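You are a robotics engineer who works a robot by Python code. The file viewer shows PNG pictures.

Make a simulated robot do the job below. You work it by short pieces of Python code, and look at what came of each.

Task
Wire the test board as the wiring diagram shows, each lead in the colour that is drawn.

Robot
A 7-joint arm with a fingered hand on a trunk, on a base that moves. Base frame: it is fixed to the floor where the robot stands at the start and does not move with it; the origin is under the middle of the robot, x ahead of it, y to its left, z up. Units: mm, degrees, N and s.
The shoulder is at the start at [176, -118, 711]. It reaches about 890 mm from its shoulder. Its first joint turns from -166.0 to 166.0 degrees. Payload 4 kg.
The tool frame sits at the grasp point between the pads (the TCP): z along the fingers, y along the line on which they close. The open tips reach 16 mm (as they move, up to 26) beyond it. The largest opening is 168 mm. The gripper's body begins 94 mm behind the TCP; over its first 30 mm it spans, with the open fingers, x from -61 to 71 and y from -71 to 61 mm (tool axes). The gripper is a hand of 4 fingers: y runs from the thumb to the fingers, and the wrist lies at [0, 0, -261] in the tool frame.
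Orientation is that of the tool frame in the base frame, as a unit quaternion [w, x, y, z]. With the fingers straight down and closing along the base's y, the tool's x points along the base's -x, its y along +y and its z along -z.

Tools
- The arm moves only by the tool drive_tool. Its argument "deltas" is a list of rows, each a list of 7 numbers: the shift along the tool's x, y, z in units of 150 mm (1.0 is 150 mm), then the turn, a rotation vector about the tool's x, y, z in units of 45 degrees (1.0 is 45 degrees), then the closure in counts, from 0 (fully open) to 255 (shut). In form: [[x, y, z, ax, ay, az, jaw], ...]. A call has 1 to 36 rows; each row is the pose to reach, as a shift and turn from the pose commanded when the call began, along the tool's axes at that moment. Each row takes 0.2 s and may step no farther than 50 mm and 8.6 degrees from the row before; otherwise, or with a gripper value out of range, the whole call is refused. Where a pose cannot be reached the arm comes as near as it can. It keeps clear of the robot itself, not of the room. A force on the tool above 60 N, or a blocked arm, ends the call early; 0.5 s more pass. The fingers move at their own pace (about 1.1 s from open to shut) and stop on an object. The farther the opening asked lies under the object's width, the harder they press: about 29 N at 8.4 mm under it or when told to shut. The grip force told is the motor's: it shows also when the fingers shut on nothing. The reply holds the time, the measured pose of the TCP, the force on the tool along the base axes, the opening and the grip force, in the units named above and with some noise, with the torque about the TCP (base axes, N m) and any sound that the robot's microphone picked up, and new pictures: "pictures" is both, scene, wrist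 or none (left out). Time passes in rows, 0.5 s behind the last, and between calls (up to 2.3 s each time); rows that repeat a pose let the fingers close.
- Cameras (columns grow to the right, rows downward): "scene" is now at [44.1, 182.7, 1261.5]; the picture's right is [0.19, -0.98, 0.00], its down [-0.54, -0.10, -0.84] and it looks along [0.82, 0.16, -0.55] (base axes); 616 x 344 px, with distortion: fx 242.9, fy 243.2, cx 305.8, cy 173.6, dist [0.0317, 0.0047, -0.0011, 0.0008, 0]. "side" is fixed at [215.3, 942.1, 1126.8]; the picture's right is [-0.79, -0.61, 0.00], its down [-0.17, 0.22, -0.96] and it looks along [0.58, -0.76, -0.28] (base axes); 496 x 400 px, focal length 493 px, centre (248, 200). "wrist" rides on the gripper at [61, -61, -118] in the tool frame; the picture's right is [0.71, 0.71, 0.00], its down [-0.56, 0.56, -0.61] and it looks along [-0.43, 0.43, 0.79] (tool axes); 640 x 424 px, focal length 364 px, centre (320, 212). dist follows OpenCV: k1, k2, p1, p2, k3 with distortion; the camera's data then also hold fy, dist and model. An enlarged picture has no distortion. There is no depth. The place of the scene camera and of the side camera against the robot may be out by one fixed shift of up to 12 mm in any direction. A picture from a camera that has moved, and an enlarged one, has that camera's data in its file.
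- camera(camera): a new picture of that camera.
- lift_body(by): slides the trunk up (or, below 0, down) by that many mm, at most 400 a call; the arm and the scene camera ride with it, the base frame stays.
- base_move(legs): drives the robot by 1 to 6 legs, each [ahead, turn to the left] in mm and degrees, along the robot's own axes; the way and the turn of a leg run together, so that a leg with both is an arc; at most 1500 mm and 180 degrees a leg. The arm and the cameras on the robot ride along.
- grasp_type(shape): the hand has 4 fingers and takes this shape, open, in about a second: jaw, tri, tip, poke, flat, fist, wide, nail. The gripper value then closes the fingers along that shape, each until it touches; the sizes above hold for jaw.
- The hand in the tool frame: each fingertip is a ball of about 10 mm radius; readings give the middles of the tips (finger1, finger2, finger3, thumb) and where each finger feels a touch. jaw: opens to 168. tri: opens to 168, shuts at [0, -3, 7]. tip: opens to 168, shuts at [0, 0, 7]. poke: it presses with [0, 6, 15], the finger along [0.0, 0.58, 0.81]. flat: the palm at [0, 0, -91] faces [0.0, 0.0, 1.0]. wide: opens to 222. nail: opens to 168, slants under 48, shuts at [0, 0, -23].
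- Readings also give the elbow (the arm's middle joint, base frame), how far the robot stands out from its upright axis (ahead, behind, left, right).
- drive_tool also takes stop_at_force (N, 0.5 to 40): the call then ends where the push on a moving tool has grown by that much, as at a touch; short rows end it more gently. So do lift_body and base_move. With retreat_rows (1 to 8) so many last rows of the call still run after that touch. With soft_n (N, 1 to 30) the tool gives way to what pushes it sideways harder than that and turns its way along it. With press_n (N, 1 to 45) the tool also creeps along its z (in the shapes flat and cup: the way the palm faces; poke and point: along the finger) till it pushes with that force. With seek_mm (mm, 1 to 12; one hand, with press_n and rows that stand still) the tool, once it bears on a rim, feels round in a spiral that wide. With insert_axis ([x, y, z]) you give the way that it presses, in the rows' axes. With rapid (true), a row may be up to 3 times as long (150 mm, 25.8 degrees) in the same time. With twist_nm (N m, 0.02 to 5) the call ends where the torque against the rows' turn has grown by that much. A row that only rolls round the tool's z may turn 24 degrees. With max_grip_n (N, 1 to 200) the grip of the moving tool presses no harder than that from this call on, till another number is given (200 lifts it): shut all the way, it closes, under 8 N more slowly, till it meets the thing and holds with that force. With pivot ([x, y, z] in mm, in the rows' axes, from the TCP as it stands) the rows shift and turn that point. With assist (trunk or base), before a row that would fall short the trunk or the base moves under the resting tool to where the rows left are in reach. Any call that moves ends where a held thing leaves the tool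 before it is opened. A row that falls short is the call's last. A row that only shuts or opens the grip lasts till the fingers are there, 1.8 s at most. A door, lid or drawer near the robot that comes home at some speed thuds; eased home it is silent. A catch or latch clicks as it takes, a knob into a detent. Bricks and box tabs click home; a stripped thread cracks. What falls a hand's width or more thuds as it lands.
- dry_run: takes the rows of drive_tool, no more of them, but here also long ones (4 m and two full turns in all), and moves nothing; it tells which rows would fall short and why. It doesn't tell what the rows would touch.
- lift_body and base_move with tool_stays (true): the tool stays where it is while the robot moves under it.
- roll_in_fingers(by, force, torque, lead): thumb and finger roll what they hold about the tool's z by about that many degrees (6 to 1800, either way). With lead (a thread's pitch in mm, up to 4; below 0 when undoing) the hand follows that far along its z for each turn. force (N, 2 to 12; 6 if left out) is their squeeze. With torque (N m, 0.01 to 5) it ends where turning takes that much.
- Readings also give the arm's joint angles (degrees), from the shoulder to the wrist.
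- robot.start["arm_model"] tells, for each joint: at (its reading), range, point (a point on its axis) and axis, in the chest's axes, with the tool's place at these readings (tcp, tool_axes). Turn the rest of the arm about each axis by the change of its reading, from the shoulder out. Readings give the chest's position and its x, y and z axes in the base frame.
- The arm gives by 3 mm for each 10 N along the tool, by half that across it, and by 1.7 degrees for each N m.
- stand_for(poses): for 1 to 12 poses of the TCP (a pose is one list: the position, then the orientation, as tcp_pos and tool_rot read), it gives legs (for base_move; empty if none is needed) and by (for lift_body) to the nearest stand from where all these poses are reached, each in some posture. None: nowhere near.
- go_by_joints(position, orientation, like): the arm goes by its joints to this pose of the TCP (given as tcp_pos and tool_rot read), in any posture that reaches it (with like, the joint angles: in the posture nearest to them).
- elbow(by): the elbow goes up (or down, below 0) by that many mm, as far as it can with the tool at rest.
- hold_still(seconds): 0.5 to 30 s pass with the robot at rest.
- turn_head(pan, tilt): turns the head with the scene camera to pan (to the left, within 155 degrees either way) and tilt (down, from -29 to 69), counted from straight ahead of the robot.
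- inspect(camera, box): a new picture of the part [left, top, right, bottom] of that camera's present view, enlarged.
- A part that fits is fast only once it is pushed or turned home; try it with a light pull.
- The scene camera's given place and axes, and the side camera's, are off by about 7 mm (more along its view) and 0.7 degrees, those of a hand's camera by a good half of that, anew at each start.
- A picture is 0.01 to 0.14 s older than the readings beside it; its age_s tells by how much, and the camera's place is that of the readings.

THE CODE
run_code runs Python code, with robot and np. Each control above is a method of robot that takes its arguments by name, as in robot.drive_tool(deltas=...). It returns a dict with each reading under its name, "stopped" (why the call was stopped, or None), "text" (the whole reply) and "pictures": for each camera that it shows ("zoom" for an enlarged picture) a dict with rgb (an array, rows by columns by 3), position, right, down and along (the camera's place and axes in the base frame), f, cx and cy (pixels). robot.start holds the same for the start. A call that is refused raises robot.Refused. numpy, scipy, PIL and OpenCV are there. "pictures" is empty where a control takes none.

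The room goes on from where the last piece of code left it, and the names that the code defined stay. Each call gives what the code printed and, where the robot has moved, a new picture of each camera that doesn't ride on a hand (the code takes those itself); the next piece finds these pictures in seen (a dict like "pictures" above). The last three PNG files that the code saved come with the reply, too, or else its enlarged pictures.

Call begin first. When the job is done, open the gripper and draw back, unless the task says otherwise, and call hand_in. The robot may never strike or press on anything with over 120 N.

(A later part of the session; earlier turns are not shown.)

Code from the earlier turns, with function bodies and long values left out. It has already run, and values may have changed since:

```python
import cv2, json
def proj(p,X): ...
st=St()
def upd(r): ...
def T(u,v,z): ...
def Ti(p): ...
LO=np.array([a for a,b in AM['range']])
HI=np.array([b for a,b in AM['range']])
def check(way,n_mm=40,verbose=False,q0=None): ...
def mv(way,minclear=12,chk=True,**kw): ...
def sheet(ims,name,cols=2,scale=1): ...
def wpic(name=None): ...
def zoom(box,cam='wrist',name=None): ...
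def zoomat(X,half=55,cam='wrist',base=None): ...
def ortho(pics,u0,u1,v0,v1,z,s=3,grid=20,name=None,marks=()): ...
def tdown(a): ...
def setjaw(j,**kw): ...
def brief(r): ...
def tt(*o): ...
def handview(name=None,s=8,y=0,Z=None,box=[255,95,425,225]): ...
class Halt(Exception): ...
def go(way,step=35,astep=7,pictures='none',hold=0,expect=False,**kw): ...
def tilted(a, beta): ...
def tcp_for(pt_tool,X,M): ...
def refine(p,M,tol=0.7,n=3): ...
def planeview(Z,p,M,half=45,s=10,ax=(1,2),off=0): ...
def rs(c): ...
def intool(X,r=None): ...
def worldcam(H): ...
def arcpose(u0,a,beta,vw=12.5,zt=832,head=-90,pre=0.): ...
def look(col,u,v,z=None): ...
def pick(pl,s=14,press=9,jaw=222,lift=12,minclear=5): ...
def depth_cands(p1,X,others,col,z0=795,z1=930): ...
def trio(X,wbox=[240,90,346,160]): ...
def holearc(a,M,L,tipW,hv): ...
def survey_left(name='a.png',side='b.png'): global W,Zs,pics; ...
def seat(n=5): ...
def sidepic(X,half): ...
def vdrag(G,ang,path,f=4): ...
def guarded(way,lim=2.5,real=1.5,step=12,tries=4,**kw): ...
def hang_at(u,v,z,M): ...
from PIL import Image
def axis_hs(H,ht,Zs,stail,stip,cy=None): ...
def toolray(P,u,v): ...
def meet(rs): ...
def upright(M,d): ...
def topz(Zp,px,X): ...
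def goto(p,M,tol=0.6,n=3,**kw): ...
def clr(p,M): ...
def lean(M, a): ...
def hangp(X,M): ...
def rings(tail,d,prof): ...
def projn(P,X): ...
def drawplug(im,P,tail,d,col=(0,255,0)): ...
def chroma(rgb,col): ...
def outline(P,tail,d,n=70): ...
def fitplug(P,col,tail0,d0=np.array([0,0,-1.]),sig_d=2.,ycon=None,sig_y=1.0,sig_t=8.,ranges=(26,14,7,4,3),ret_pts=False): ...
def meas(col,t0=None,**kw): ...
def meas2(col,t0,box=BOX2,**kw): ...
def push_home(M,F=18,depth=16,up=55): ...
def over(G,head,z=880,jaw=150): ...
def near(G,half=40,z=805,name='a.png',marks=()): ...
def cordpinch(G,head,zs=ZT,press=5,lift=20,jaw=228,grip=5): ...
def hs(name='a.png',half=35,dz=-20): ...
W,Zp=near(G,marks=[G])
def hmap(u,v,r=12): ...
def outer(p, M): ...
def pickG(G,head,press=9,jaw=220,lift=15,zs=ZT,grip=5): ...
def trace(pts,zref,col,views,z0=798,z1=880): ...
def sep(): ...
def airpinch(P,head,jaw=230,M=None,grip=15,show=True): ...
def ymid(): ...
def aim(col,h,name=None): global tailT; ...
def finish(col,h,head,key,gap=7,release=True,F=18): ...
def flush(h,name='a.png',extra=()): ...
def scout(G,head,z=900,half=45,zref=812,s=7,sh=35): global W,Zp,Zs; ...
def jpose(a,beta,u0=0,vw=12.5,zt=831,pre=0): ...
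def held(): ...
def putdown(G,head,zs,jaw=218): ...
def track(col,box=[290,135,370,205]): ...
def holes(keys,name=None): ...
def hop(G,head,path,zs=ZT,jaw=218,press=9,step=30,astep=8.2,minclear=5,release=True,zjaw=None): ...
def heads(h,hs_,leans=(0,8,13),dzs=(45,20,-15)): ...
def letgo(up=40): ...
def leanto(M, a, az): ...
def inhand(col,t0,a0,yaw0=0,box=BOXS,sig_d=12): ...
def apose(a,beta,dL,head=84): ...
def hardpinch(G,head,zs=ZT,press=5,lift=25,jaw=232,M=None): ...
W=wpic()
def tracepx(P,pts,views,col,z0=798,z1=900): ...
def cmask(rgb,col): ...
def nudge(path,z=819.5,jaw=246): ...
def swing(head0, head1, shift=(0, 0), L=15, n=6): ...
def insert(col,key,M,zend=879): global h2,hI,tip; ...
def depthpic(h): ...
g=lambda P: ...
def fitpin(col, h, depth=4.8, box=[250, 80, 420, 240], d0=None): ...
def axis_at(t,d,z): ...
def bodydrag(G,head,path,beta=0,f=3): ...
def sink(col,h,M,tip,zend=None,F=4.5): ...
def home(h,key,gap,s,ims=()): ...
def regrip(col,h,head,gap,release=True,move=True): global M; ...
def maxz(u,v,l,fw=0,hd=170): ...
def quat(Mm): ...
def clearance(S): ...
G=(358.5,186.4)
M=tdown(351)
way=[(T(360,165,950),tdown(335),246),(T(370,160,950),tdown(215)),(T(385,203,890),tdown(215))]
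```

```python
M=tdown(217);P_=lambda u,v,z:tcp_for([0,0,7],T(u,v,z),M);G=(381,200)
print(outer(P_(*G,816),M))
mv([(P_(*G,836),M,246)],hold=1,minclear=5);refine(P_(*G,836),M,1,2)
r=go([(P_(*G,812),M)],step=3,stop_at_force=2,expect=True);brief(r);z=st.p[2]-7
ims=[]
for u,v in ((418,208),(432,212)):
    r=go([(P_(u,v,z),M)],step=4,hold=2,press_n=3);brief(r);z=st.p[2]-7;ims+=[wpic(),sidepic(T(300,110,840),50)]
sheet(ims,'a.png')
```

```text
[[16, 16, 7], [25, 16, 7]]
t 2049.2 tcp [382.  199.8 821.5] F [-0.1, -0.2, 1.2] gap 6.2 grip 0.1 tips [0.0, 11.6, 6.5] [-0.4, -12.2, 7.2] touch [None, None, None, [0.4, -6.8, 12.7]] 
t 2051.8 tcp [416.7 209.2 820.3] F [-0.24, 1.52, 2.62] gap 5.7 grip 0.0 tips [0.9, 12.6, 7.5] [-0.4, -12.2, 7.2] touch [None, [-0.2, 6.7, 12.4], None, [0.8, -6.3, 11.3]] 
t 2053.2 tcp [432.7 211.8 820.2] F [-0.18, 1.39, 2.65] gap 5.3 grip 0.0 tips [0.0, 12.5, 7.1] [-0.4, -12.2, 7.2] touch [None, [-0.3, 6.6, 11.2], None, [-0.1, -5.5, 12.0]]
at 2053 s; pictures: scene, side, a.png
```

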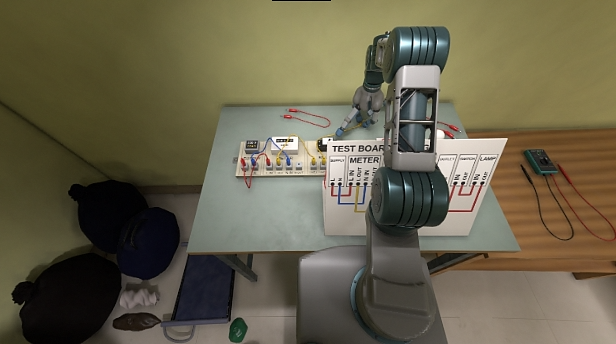

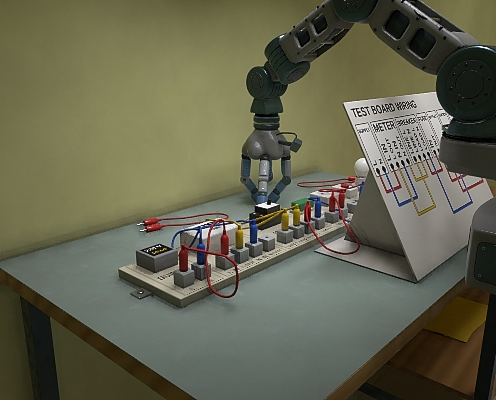

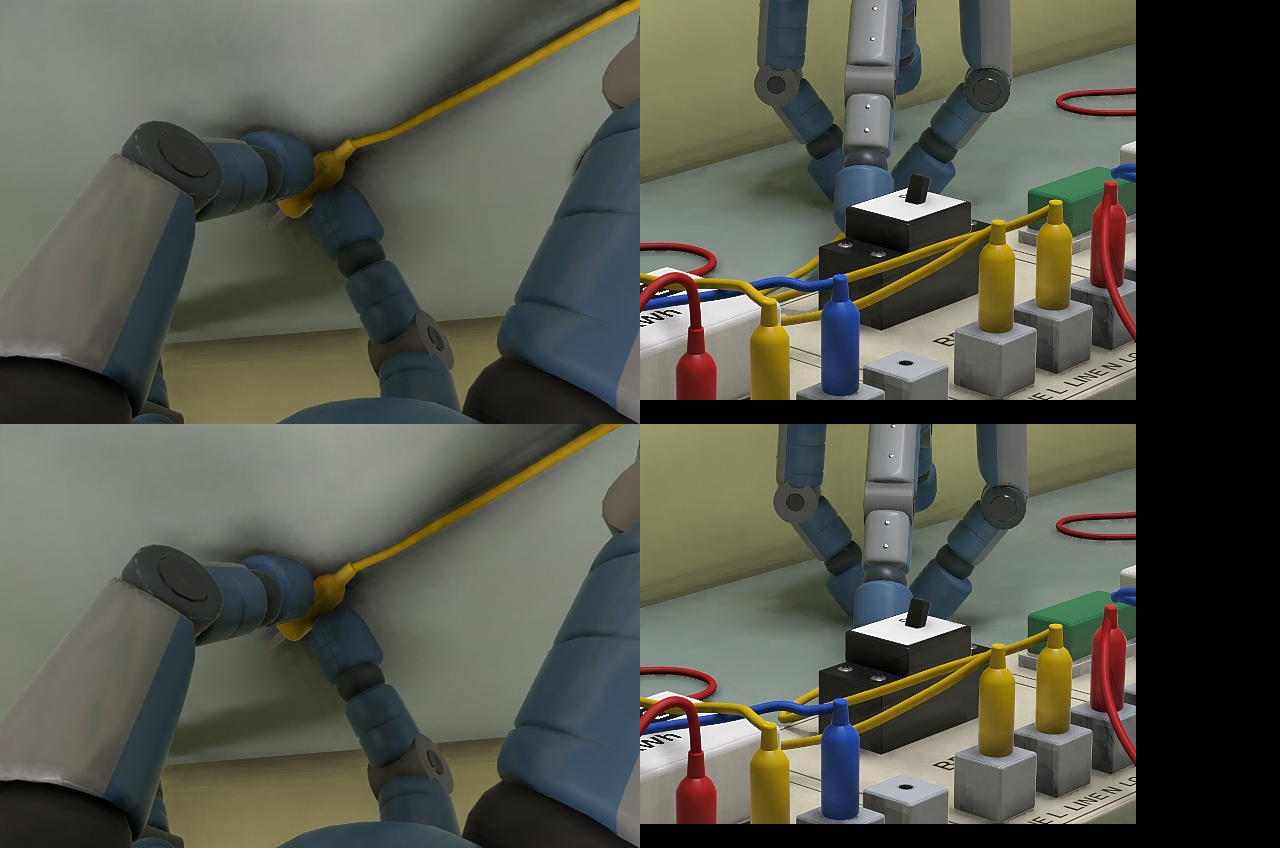

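```python
ims=[]
for u,v in ((442,216),(451,220)):
    r=go([(P_(u,v,z),M)],step=3,hold=3,press_n=3);brief(r);z=st.p[2]-7;ims+=[zoom([280,60,480,200]),sidepic(T(280,90,845),35)]
sheet(ims,'a.png')
```

```text
t 2055.2 tcp [442.8 215.6 818.6] F [-0.33, 1.32, 2.21] gap 6.7 grip 0.1 tips [0.2, 13.1, 7.0] [-0.1, -12.8, 6.0] touch [None, [0.4, 5.3, 11.3], None, [0.2, -5.1, 11.4]] 
t 2056.8 tcp [448.5 220.2 820.1] F [-1.08, 3.03, 3.03] gap 5.5 grip 0.1 tips [0.2, 13.1, 7.0] [-0.1, -11.9, 6.5] touch [None, [0.3, 5.5, 10.6], None, [0.2, -6.1, 11.6]]
at 2057 s; pictures: scene, side, a.png
```

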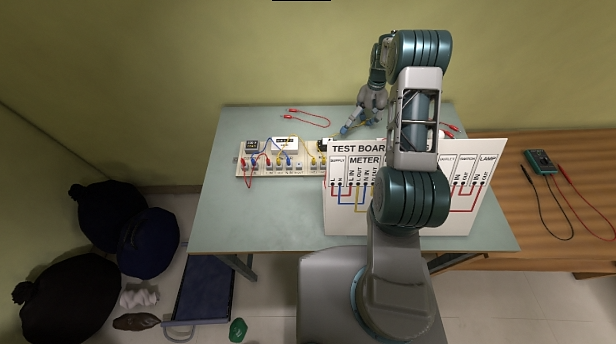

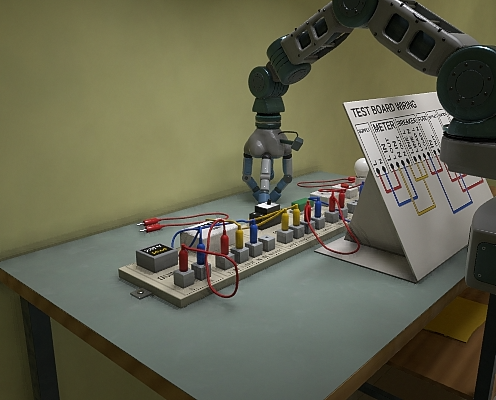

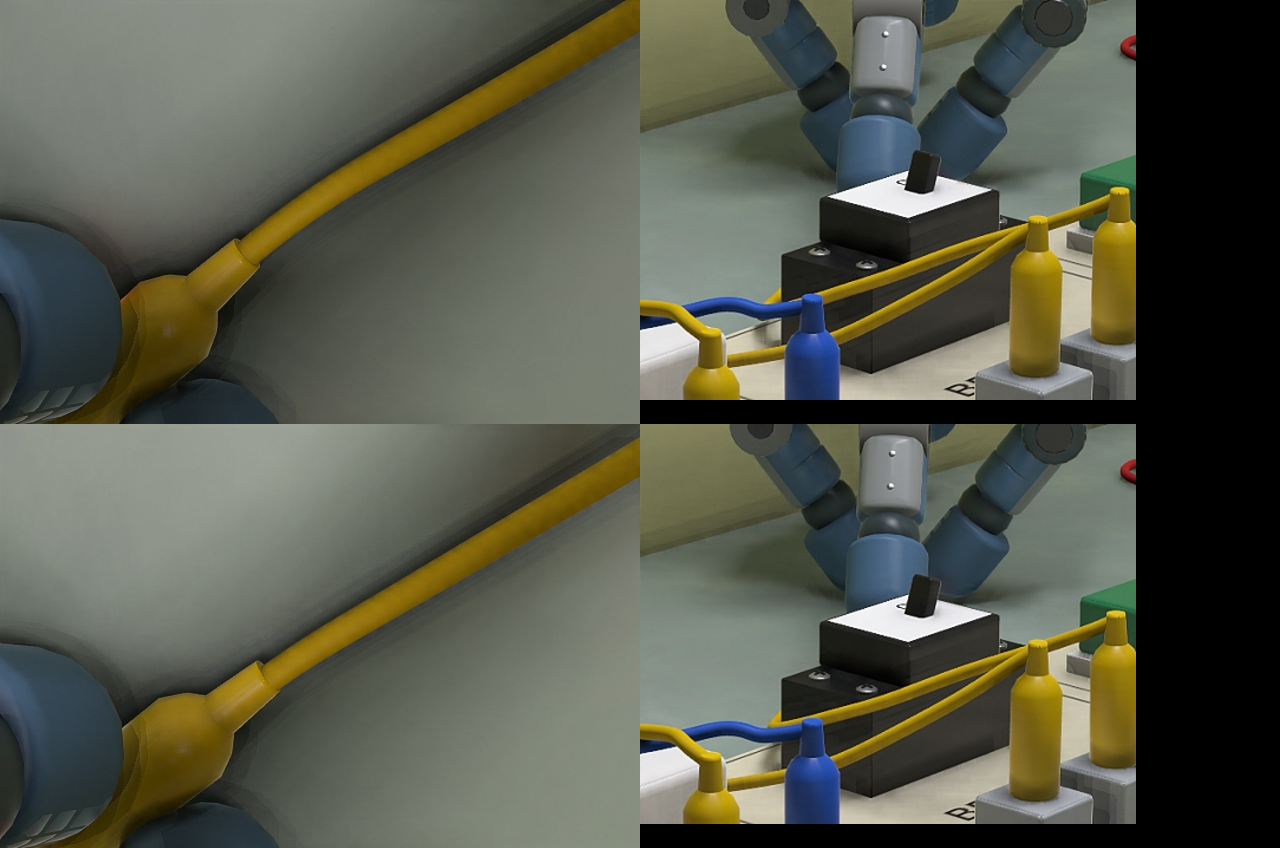

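```python
upd(robot.hold_still(seconds=5));go([(st.p+[0,0,50],None)],step=10)
M=tdown(210);mv([(T(425,205,875),M,215)],hold=2)
scout((425,205),210,half=35,zref=806.3,s=10,sh=25);Wa,Za=W,Zp;Image.open('a.png').save('b.png')
G=(420,202);M=tdown(30)
way=[(T(420,170,960),tdown(200),222),(T(420,160,960),tdown(120)),(T(420,160,960),tdown(45)),(T(*G,920),M),(T(*G,868),M)]
print(check(way+[(T(*G,812),M)]))
```

```text
t 2063.2 tcp [449.8 220.5 834. ] F [-0.1, 0.9, -1.3] gap 6.2 grip 0.0 tips [0.1, 12.1, 6.1] [-0.4, -12.1, 6.5] touch None 
Traceback (most recent call last):
  File "code350", line 1, in <module>
    upd(robot.hold_still(seconds=5));go([(st.p+[0,0,50],None)],step=10)
                                     ~~^^^^^^^^^^^^^^^^^^^^^^^^^^^^^^^^
  File "code34", line 9, in go
    if not(expect and 'as much as was asked' in r['stopped']): brief(r);raise Halt(r['stopped'])
                                                                        ^^^^^^^^^^^^^^^^^^^^^^^^
Halt: stopped in row 3: the held thing left the tool; the commanded pose is now the measured one
at 2063 s; pictures: scene, side
```

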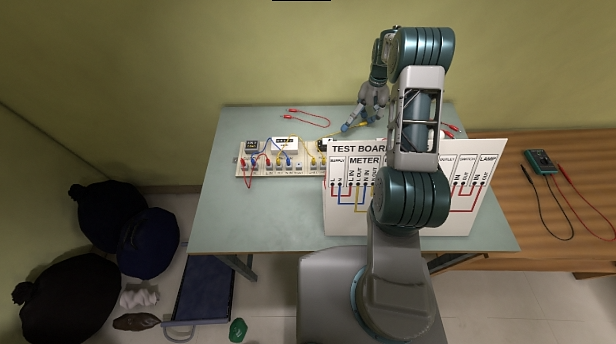

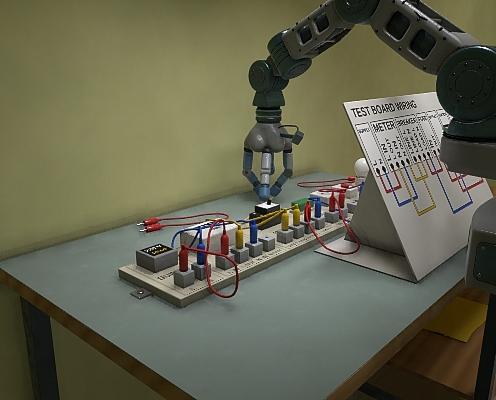

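```python
r=go([(st.p+[0,0,40],None)],step=15);brief(r)
scout((432,207),217,zref=806.3,half=45)
```

```text
t 2064.2 tcp [450.2 220.4 873.1] F [1.3, 0.5, -0.8] gap 5.4 grip 0.0 tips [0.0, 11.1, 6.4] [-0.4, -12.1, 6.5] touch None
at 2064 s; pictures: scene, side, a.png
```

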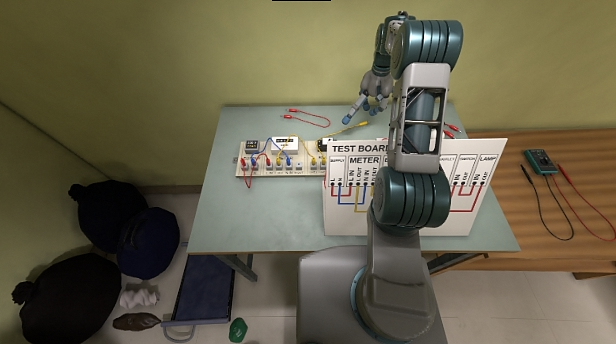

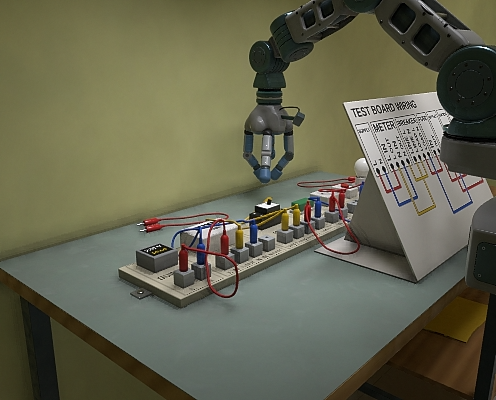

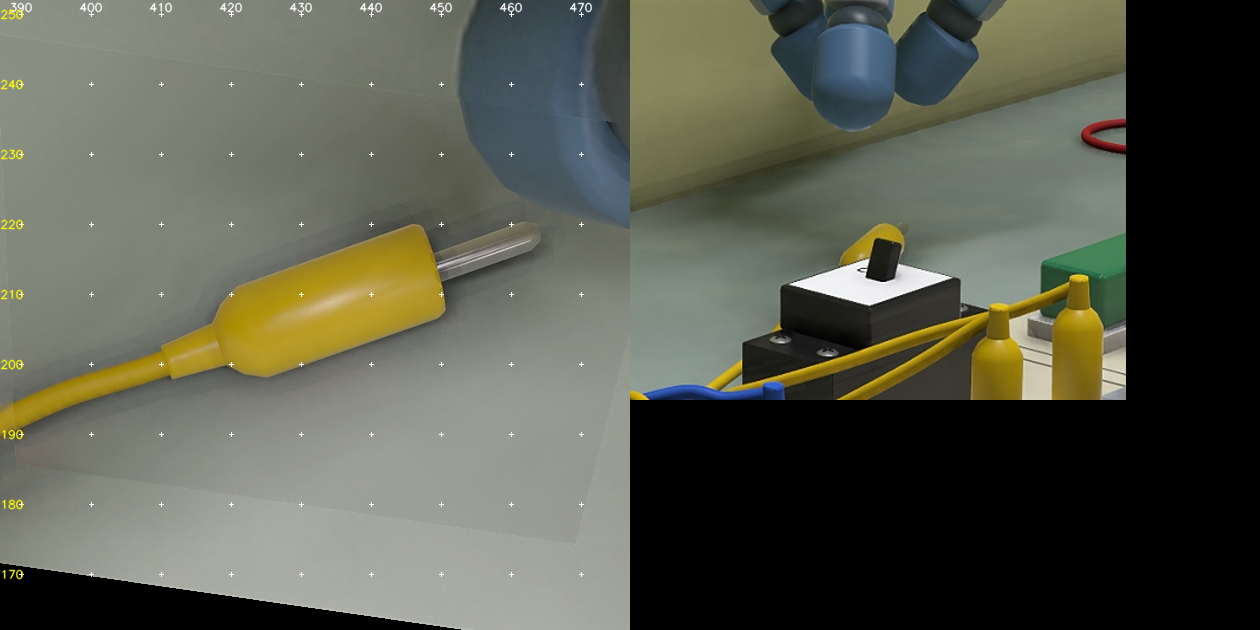

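```python
print(st.r['joint angles'],LO,HI)
way=[(T(430,190,930),tdown(217)),(T(410,158,960),tdown(200))]
print(check(way));r=mv(way,hold=1);brief(r)
way=[(T(410,158,960),tdown(120)),(T(410,158,960),tdown(45))]
print(check(way));r=mv(way,hold=1);brief(r);print(r['joint angles'])
way=[(T(402,190,930),tdown(24)),(T(401.3,196.8,868),tdown(22))]
print(check(way))
```

```text
[8.4, -3.8, 45.2, 77.1, 0.1, 57.5, -41.9] [-164. -135.  -84.    2.  -84. -115. -172.] [164. 135. 118. 147.  84. 115. 172.]
{'clear': (42, 'outer-wall'), 'err': np.float64(0.0), 'lim': 53, 'q': [4.0, -3.0, 24.0, 94.0, -0.0, 62.0, -22.0]}
t 2065.7 tcp [411.1 158.5 960. ] F [0.6, 0.0, -0.2] gap 5.4 grip 0.2 tips [0.0, 11.1, 6.4] [-0.4, -12.1, 6.5] touch None 
{'clear': (40, 'outer-wall'), 'err': np.float64(0.0), 'lim': 46, 'q': [-15.0, 24.0, 26.0, 91.0, 0.0, 63.0, 126.0]}
t 2070.8 tcp [408.6 157.3 959.5] F [0.0, 0.3, -0.8] gap 5.4 grip 0.1 tips [0.0, 11.1, 6.4] [-0.4, -12.1, 6.5] touch None 
[-15.2, 24.2, 25.9, 90.9, -0.6, 63.4, 126.5]
{'clear': (21, 'cam-wall'), 'err': np.float64(0.0), 'lim': 22, 'q': [-17.0, 25.0, 43.0, 83.0, -0.0, 54.0, 150.0]}
at 2071 s; pictures: scene, side
```

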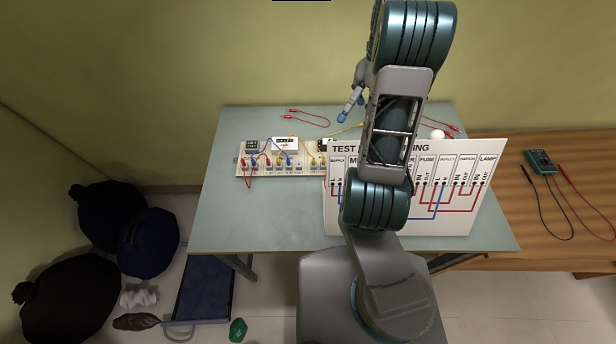

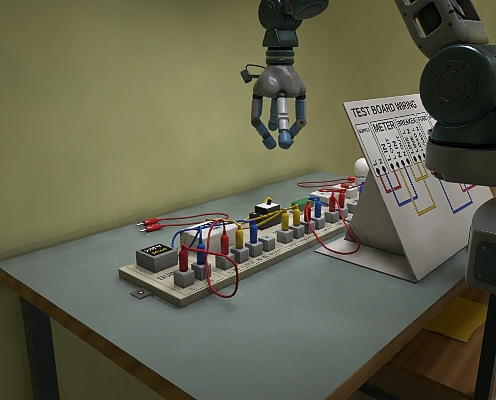

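```python
r=mv(way,hold=1);brief(r)
scout((412,200),22,zref=806.3,half=45)
print(outer(T(401.3,196.8,818),tdown(21)))
```

```text
clearance now (21, 'cam-wall')
t 2072.3 tcp [401.8 199.8 868.5] F [0.5, -0.1, 0.1] gap 5.4 grip 0.1 tips [0.0, 11.1, 6.4] [-0.4, -12.1, 6.5] touch None 
[[20, 11, 2], [20, 11, 2]]
at 2072 s; pictures: scene, side, a.png
```

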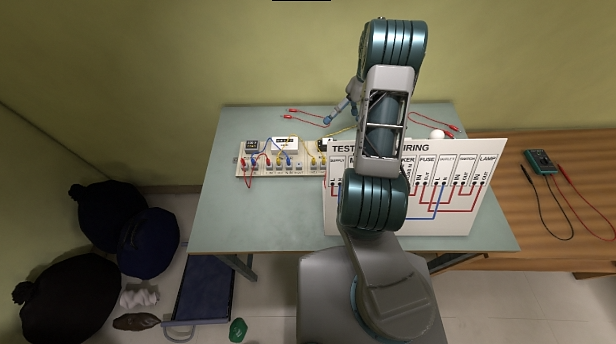

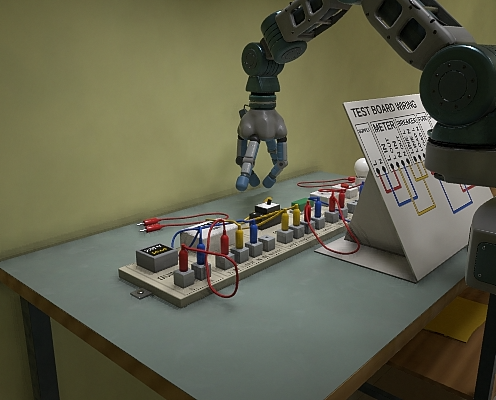

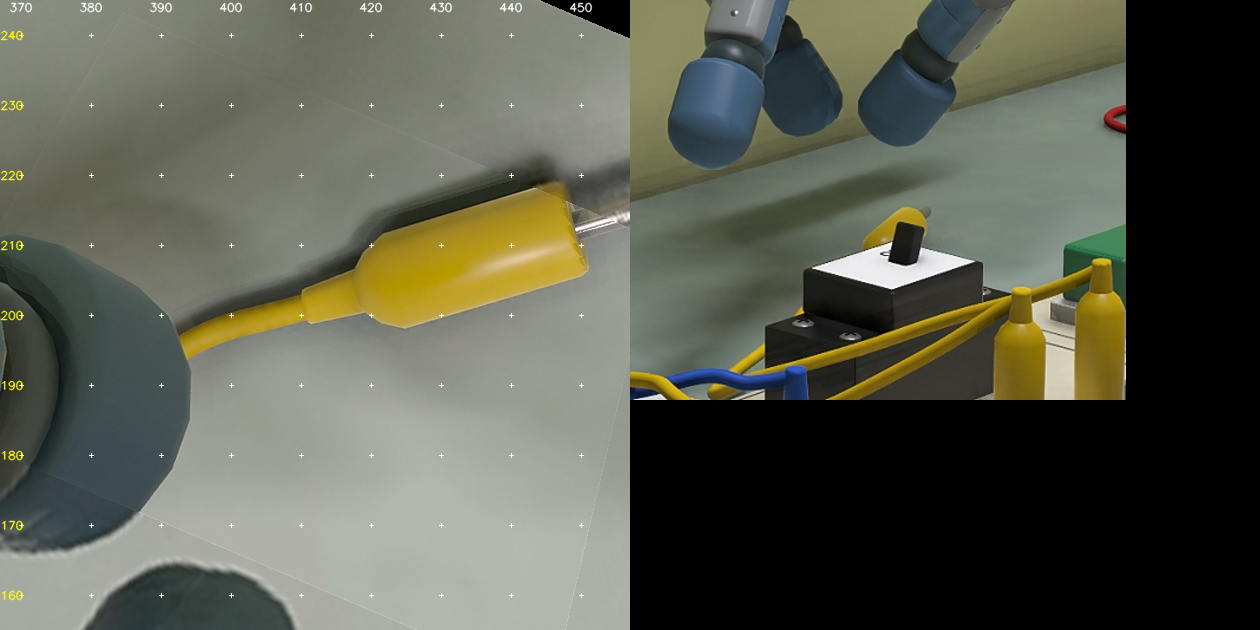

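```python
Z0=hardpinch((402.0,198.3),20,lift=8)
Z1=zoom([235,95,425,265])
sheet([Z0,Z1],'a.png')
```

```text
outer [[20, 11, 2], [20, 11, 2]]
clearance now (23, 'cam-wall')
t 2077.8 tcp [402.5 198.5 818.7] F [-1.0, -0.5, 1.1] gap 14.6 grip 0.1 tips [-0.2, 17.0, 6.4] [-1.0, -16.7, 6.2] touch [None, None, None, [3.1, -17.1, 17.8]] 
t 2080.2 tcp [401.7 199.8 815.5] F [0.0, -0.2, 0.2] gap 12.8 grip 27.3 tips [-0.9, 4.1, 1.1] [-0.3, -8.9, 2.5] touch None 
t 2081.6 tcp [402.7 199.1 818.9] F [-1.61, -0.1, 7.3] gap 0.1 grip 28.5 tips [0.0, 6.3, 7.7] [0.4, -4.7, 6.9] touch None 
t 2082.7 tcp [402.3 199.5 824.3] F [0.1, -0.8, 0.4] gap 0.1 grip 28.5 tips [0.0, 6.3, 7.7] [0.4, -4.7, 6.9] touch None 
sep 11.0
at 2083 s; pictures: scene, side, a.png
```

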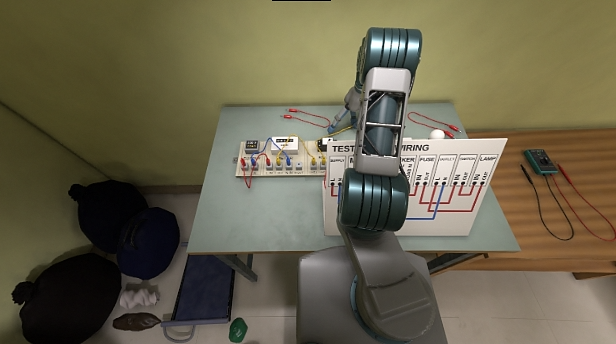

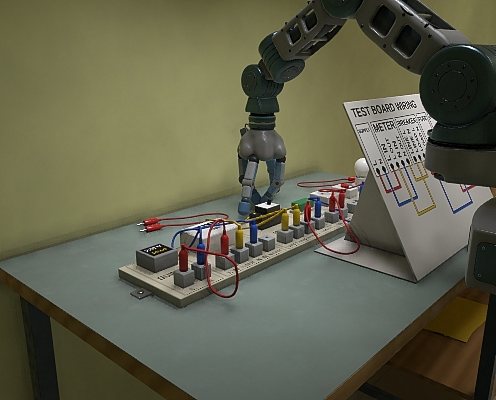

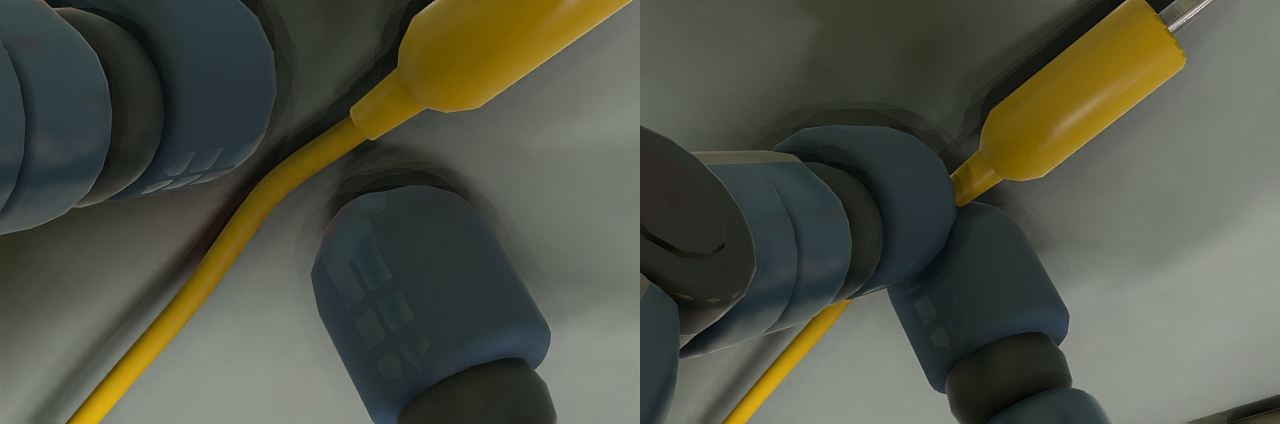

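```python
r=go([(st.p+[0,0,20],None)],step=10);setjaw(225,n=3)
r=go([(T(412,200,862),tdown(22))],step=10,hold=1);brief(r)
Wa=wpic();Za=zoomat(T(408,200,806),70,base=Wa)
r=mv([(T(440,150,880),tdown(60))],hold=1);brief(r)
Wb=wpic();Zb=zoomat(T(408,200,806),70,base=Wb)
ortho([Wa,Za],365,455,165,235,806.3,s=7,grid=10,name='a.png');ortho([Wb,Zb],365,455,165,235,806.3,s=7,grid=10,name='b.png')
sheet([np.array(Image.open('a.png')),np.array(Image.open('b.png')),Za,Zb],'a.png');print(Ti(Za['position']),Ti(Zb['position']))
import os;os.remove('b.png')
```

```text
t 2086.0 tcp [414.  199.5 861.9] F [0.6, 0.6, 0.0] gap 20.4 grip 0.1 tips [-0.6, 19.2, 5.9] [-0.1, -19.2, 7.3] touch None 
t 2087.7 tcp [438.9 149.9 880.3] F [-0.1, -0.4, 0.8] gap 20.4 grip 0.1 tips [-0.6, 19.2, 5.9] [-0.1, -19.2, 7.3] touch None 
[449.5 273.7 975. ] [419.4 228.5 992.3]
at 2088 s; pictures: scene, side, a.png
```

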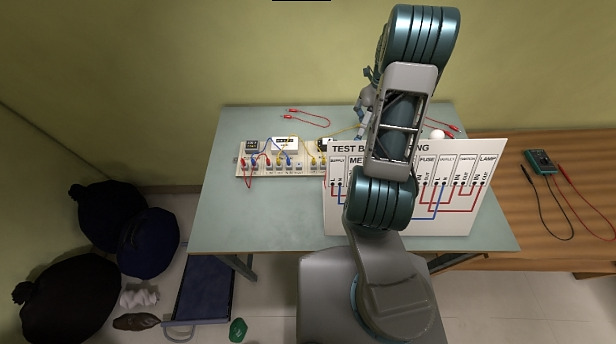

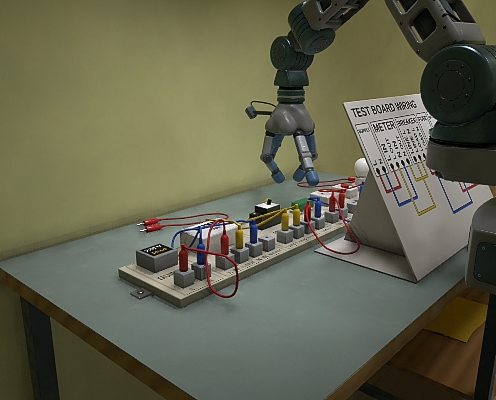

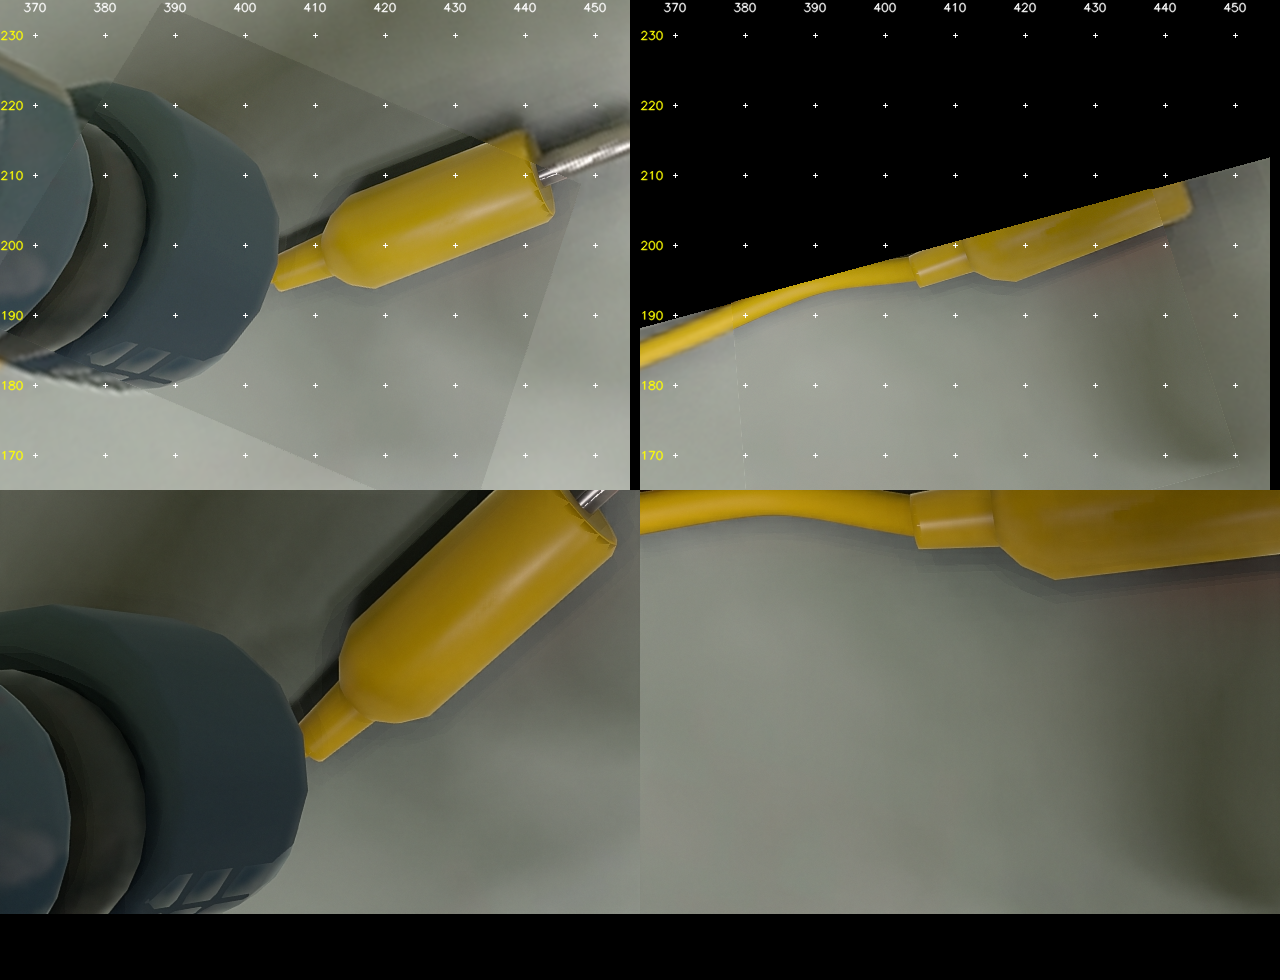

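```python
r=mv([(T(380,160,960),tdown(60))],hold=1);brief(r)
Wa=wpic();ortho([Wa],150,520,-30,260,803,s=3,grid=20,name='a.png')
```

```text
t 2088.8 tcp [378.5 160.  959.1] F [0.3, 0.0, 0.1] gap 20.4 grip 0.1 tips [-0.6, 19.2, 5.9] [-0.1, -19.2, 7.3] touch None
at 2089 s; pictures: scene, side, a.png
```

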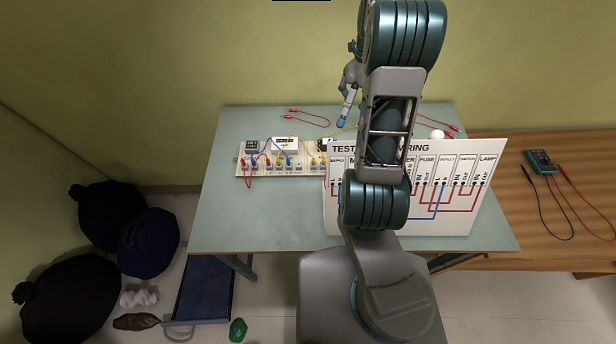

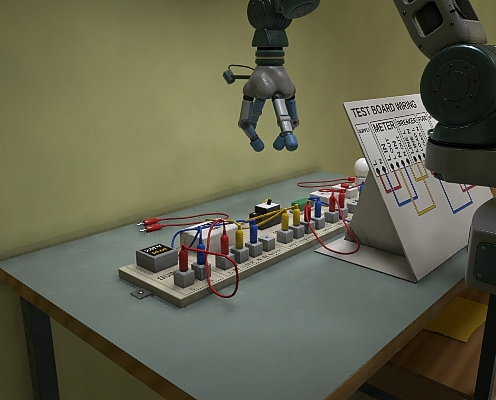

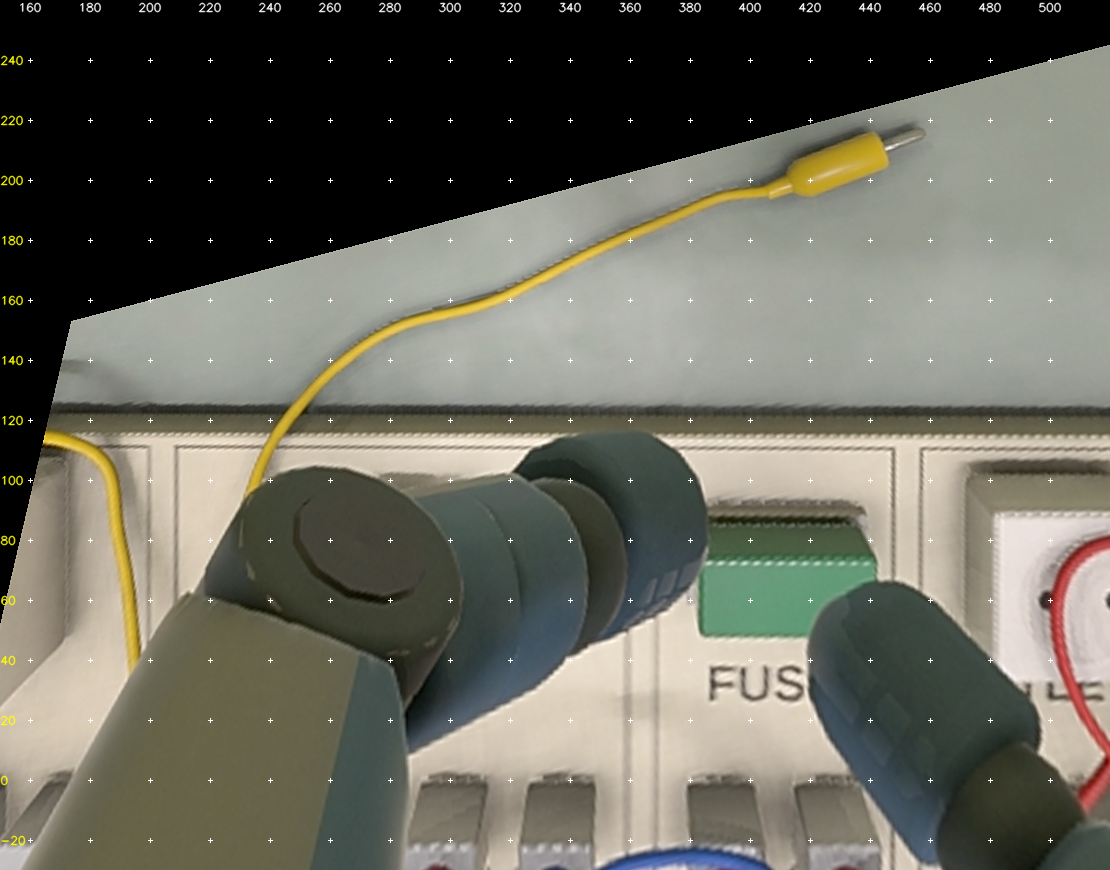

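```python
def cordview(G,head,z=858,off=28,half=62):
    # camera looks at G from the side; fingers are shifted away from the camera
    a=np.radians(head+45);p=T(G[0]+off*np.cos(a),G[1]+off*np.sin(a),z)
    mv([(p,tdown(head))],hold=2,minclear=8);W=wpic();return W,zoomat(T(*G,806),half,base=W)
r=mv([(T(400,175,920),tdown(25),246)],hold=1)
print(check([(T(410,200,860),tdown(15))]))
mv([(T(412,205,860),tdown(15))],hold=2,minclear=8);Wa=wpic();Za=zoomat(T(395,194,806),62,base=Wa)
mv([(T(400,160,930),tdown(45)),(T(400,160,930),tdown(130))]);mv([(T(400,160,930),tdown(215)),(T(392,172,880),tdown(225))],hold=2)
Wb=wpic();Zb=zoomat(T(395,194,806),62,base=Wb)
ortho([Wa,Za],350,440,165,235,806.3,s=7,grid=10,name='a.png');A_=np.array(Image.open('a.png'));ortho([Wb,Zb],350,440,165,235,806.3,s=7,grid=10,name='a.png')
sheet([A_,np.array(Image.open('a.png')),Za,Zb],'a.png');print(Ti(Za['position']),Ti(Zb['position']))
```

```text
{'clear': (24, 'cam-wall'), 'err': np.float64(0.0), 'lim': 16, 'q': [-17.0, 25.0, 44.0, 82.0, -0.0, 54.0, 156.0]}
clearance now (18, 'cam-wall')
[456.2 276.  973. ] [388.1  90.4 992.9]
at 2099 s; pictures: scene, side, a.png
```

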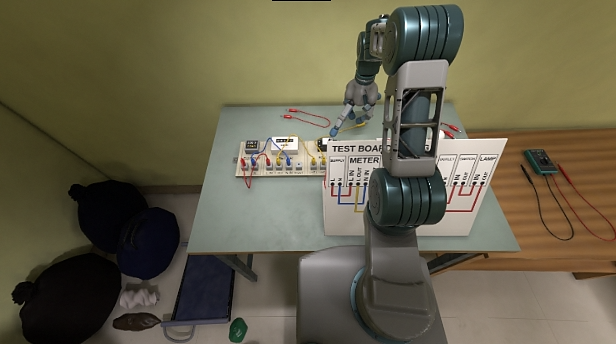

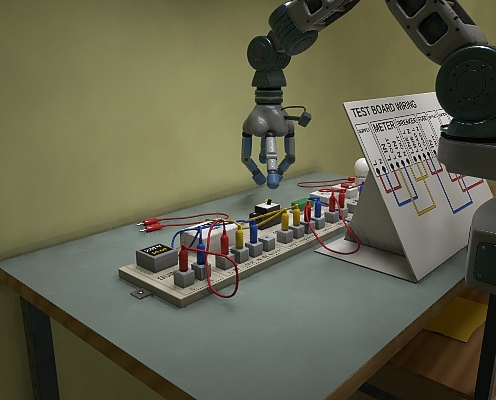

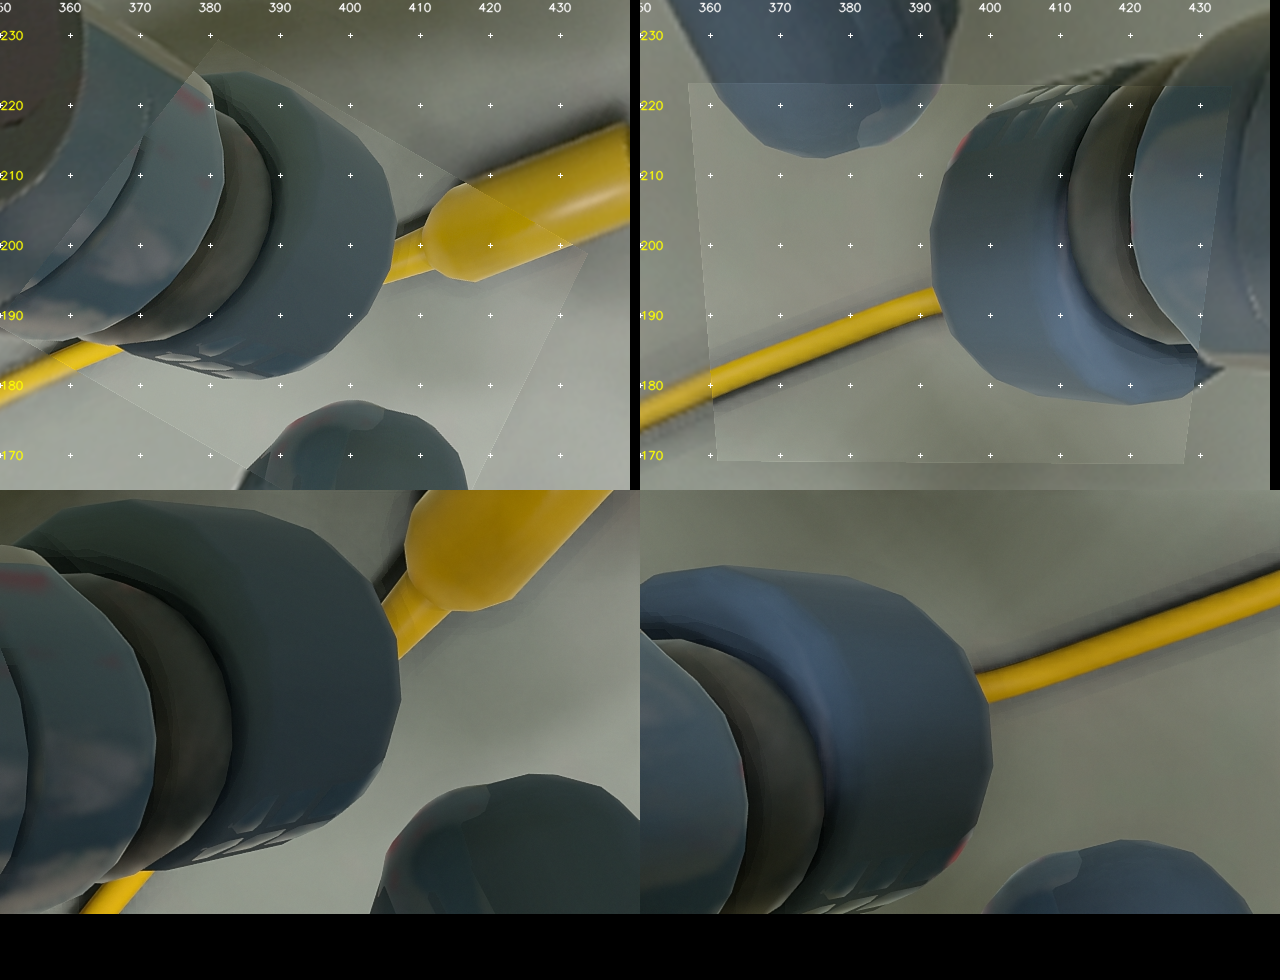

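```python
mv([(T(400,175,890),tdown(240),150)],hold=3,minclear=8)
Wb=wpic();Zb=zoomat(T(395,194,806),55,base=Wb)
mv([(T(400,160,930),tdown(215),200),(T(400,160,930),tdown(130))]);mv([(T(400,160,930),tdown(45)),(T(395,200,862),tdown(30),165)],hold=3,minclear=8)
Wa=wpic();Za=zoomat(T(395,194,806),62,base=Wa)
ortho([Wa,Za],350,440,165,235,806.3,s=7,grid=10,name='a.png');A_=np.array(Image.open('a.png'));ortho([Wb,Zb],350,440,165,235,806.3,s=7,grid=10,name='a.png')
sheet([A_,np.array(Image.open('a.png')),g(Za),g(Zb)],'a.png');print(Ti(Za['position']),Ti(Zb['position']))
def cline(P,us,v0,slope,col='y',z=806.3,hw=7):
    out=[]
    for u in us:
        vc=v0+slope*(u-400);vs=np.arange(vc-hw,vc+hw,0.05);C_=chroma(P['rgb'],col)
        q=np.array([proj(P,T(u,v,z)) for v in vs])-0.5
        if q.min()<1 or q[:,0].max()>638 or q[:,1].max()>422: out.append(np.nan);continue
        w=cv2.remap(C_,q[None,:,0].astype(np.float32),q[None,:,1].astype(np.float32),cv2.INTER_LINEAR)[0];m=w>(w.max()+w.min())/2
        out.append((vs[m].min()+vs[m].max())/2)
    return np.array(out)
us=np.array([370,376,382,386,390,394,398,402,406,409])
a_=cline(Za,us,195,0.3);b_=cline(Zb,us,195,0.3);print(np.c_[us,a_,b_,a_-b_].round(2))
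```

```text
clearance now (13, 'cam-wall')
[421.9 278.6 972.6] [ 418.3   94.6 1002.4]
[[370.  187.2 184.8   2.4]
 [376.  189.7 187.    2.7]
 [382.  192.5 189.3   3.2]
 [386.  194.3 190.8   3.5]
 [390.  195.9 192.2   3.8]
 [394.  196.8 193.3   3.5]
 [398.  197.1 194.4   2.6]
 [402.  197.1 195.7   1.4]
 [406.  196.8 197.2  -0.3]
 [409.  197.9 198.3  -0.4]]
at 2108 s; pictures: scene, side, a.png
```

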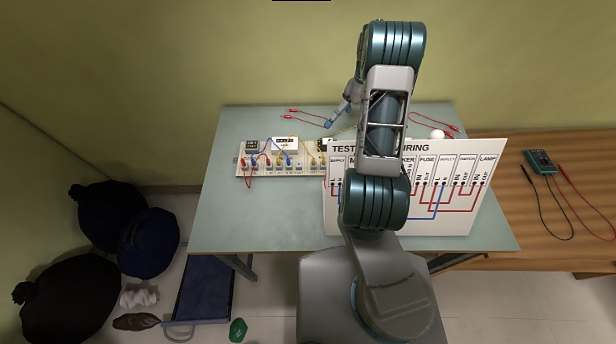

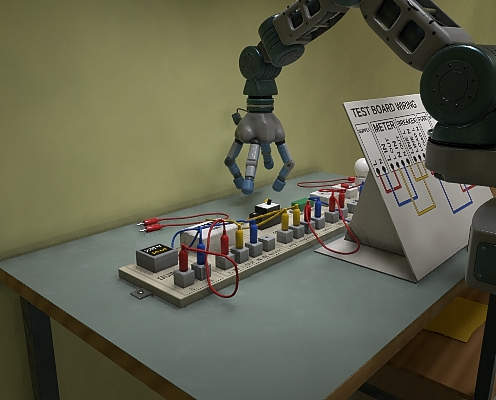

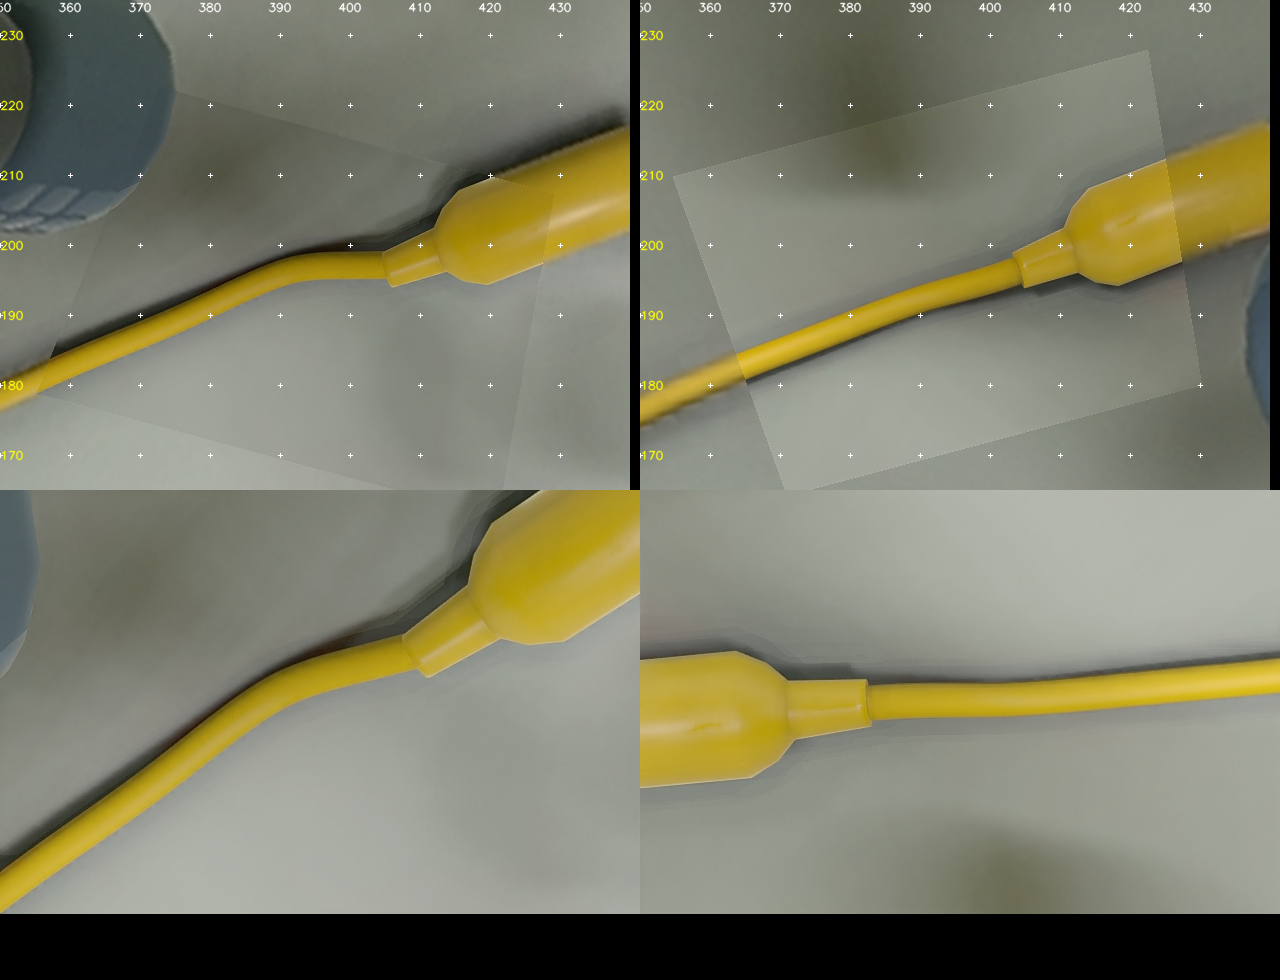

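```python
def unkink(G,head,b0=6.5,b1=-9,up=2.5,fwd=0):
    M0=tilted(head,b0);P_=lambda z,Mm,d=0:tcp_for([0,0,7],T(G[0]+d*np.cos(np.radians(head)),G[1]+d*np.sin(np.radians(head)),z),Mm)
    print(outer(P_(811,M0),M0),outer(P_(811+up,tilted(head,b1)),tilted(head,b1)))
    mv([(P_(850,M0),M0,218)],hold=1,max_grip_n=200,minclear=5)
    guarded([(P_(822,M0),M0,218)],step=6,minclear=5);refine(P_(822,M0),M0,0.9,2)
    r=go([(P_(803,M0),M0)],step=3,stop_at_force=2.5,expect=True);brief(r)
    r=setjaw(218,press_n=8,n=5);brief(r)
    r=setjaw(255,press_n=8,max_grip_n=5,n=7);brief(r);print(r['fingertips'])
    return P_,M0
P_,M0=unkink((425.3,204.6),21)
sheet([g(zoom([235,95,425,265])),wpic()],'a.png')
```

```text
[[6, -1, -9], [34, 24, 13]] [[42, 31, 20], [3, -4, -10]]
clearance now (10, 'cam-wall')
t 2113.7 tcp [424.9 205.  818.6] F [-0.3, -0.6, 1.6] gap 24.8 grip 0.1 tips [-0.4, 21.7, 7.5] [-0.3, -22.0, 4.5] touch [None, [6.0, 21.8, 18.2], None, None] 
t 2115.0 tcp [424.8 205.5 818.5] F [-1.06, 0.32, 7.21] gap 23.7 grip 0.1 tips [-0.4, 21.7, 7.5] [-0.3, -21.9, 7.5] touch [None, [6.4, 23.1, 18.3], None, [6.5, -22.0, 17.8]] 
t 2116.9 tcp [426.4 206.1 817. ] F [-0.25, 0.36, 7.97] gap 7.1 grip 4.6 tips [0.3, 14.0, 7.7] [0.0, -10.5, 6.5] touch [[112.2, 0.4, 5.7], [1.7, 10.1, 13.0], None, [2.0, -5.8, 10.9]] 
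[[111.8, -0.4, -1.6], [0.3, 14.0, 7.7], [-105.9, 0.2, 0.7], [0.0, -10.5, 6.5]]
at 2117 s; pictures: scene, side, a.png
```

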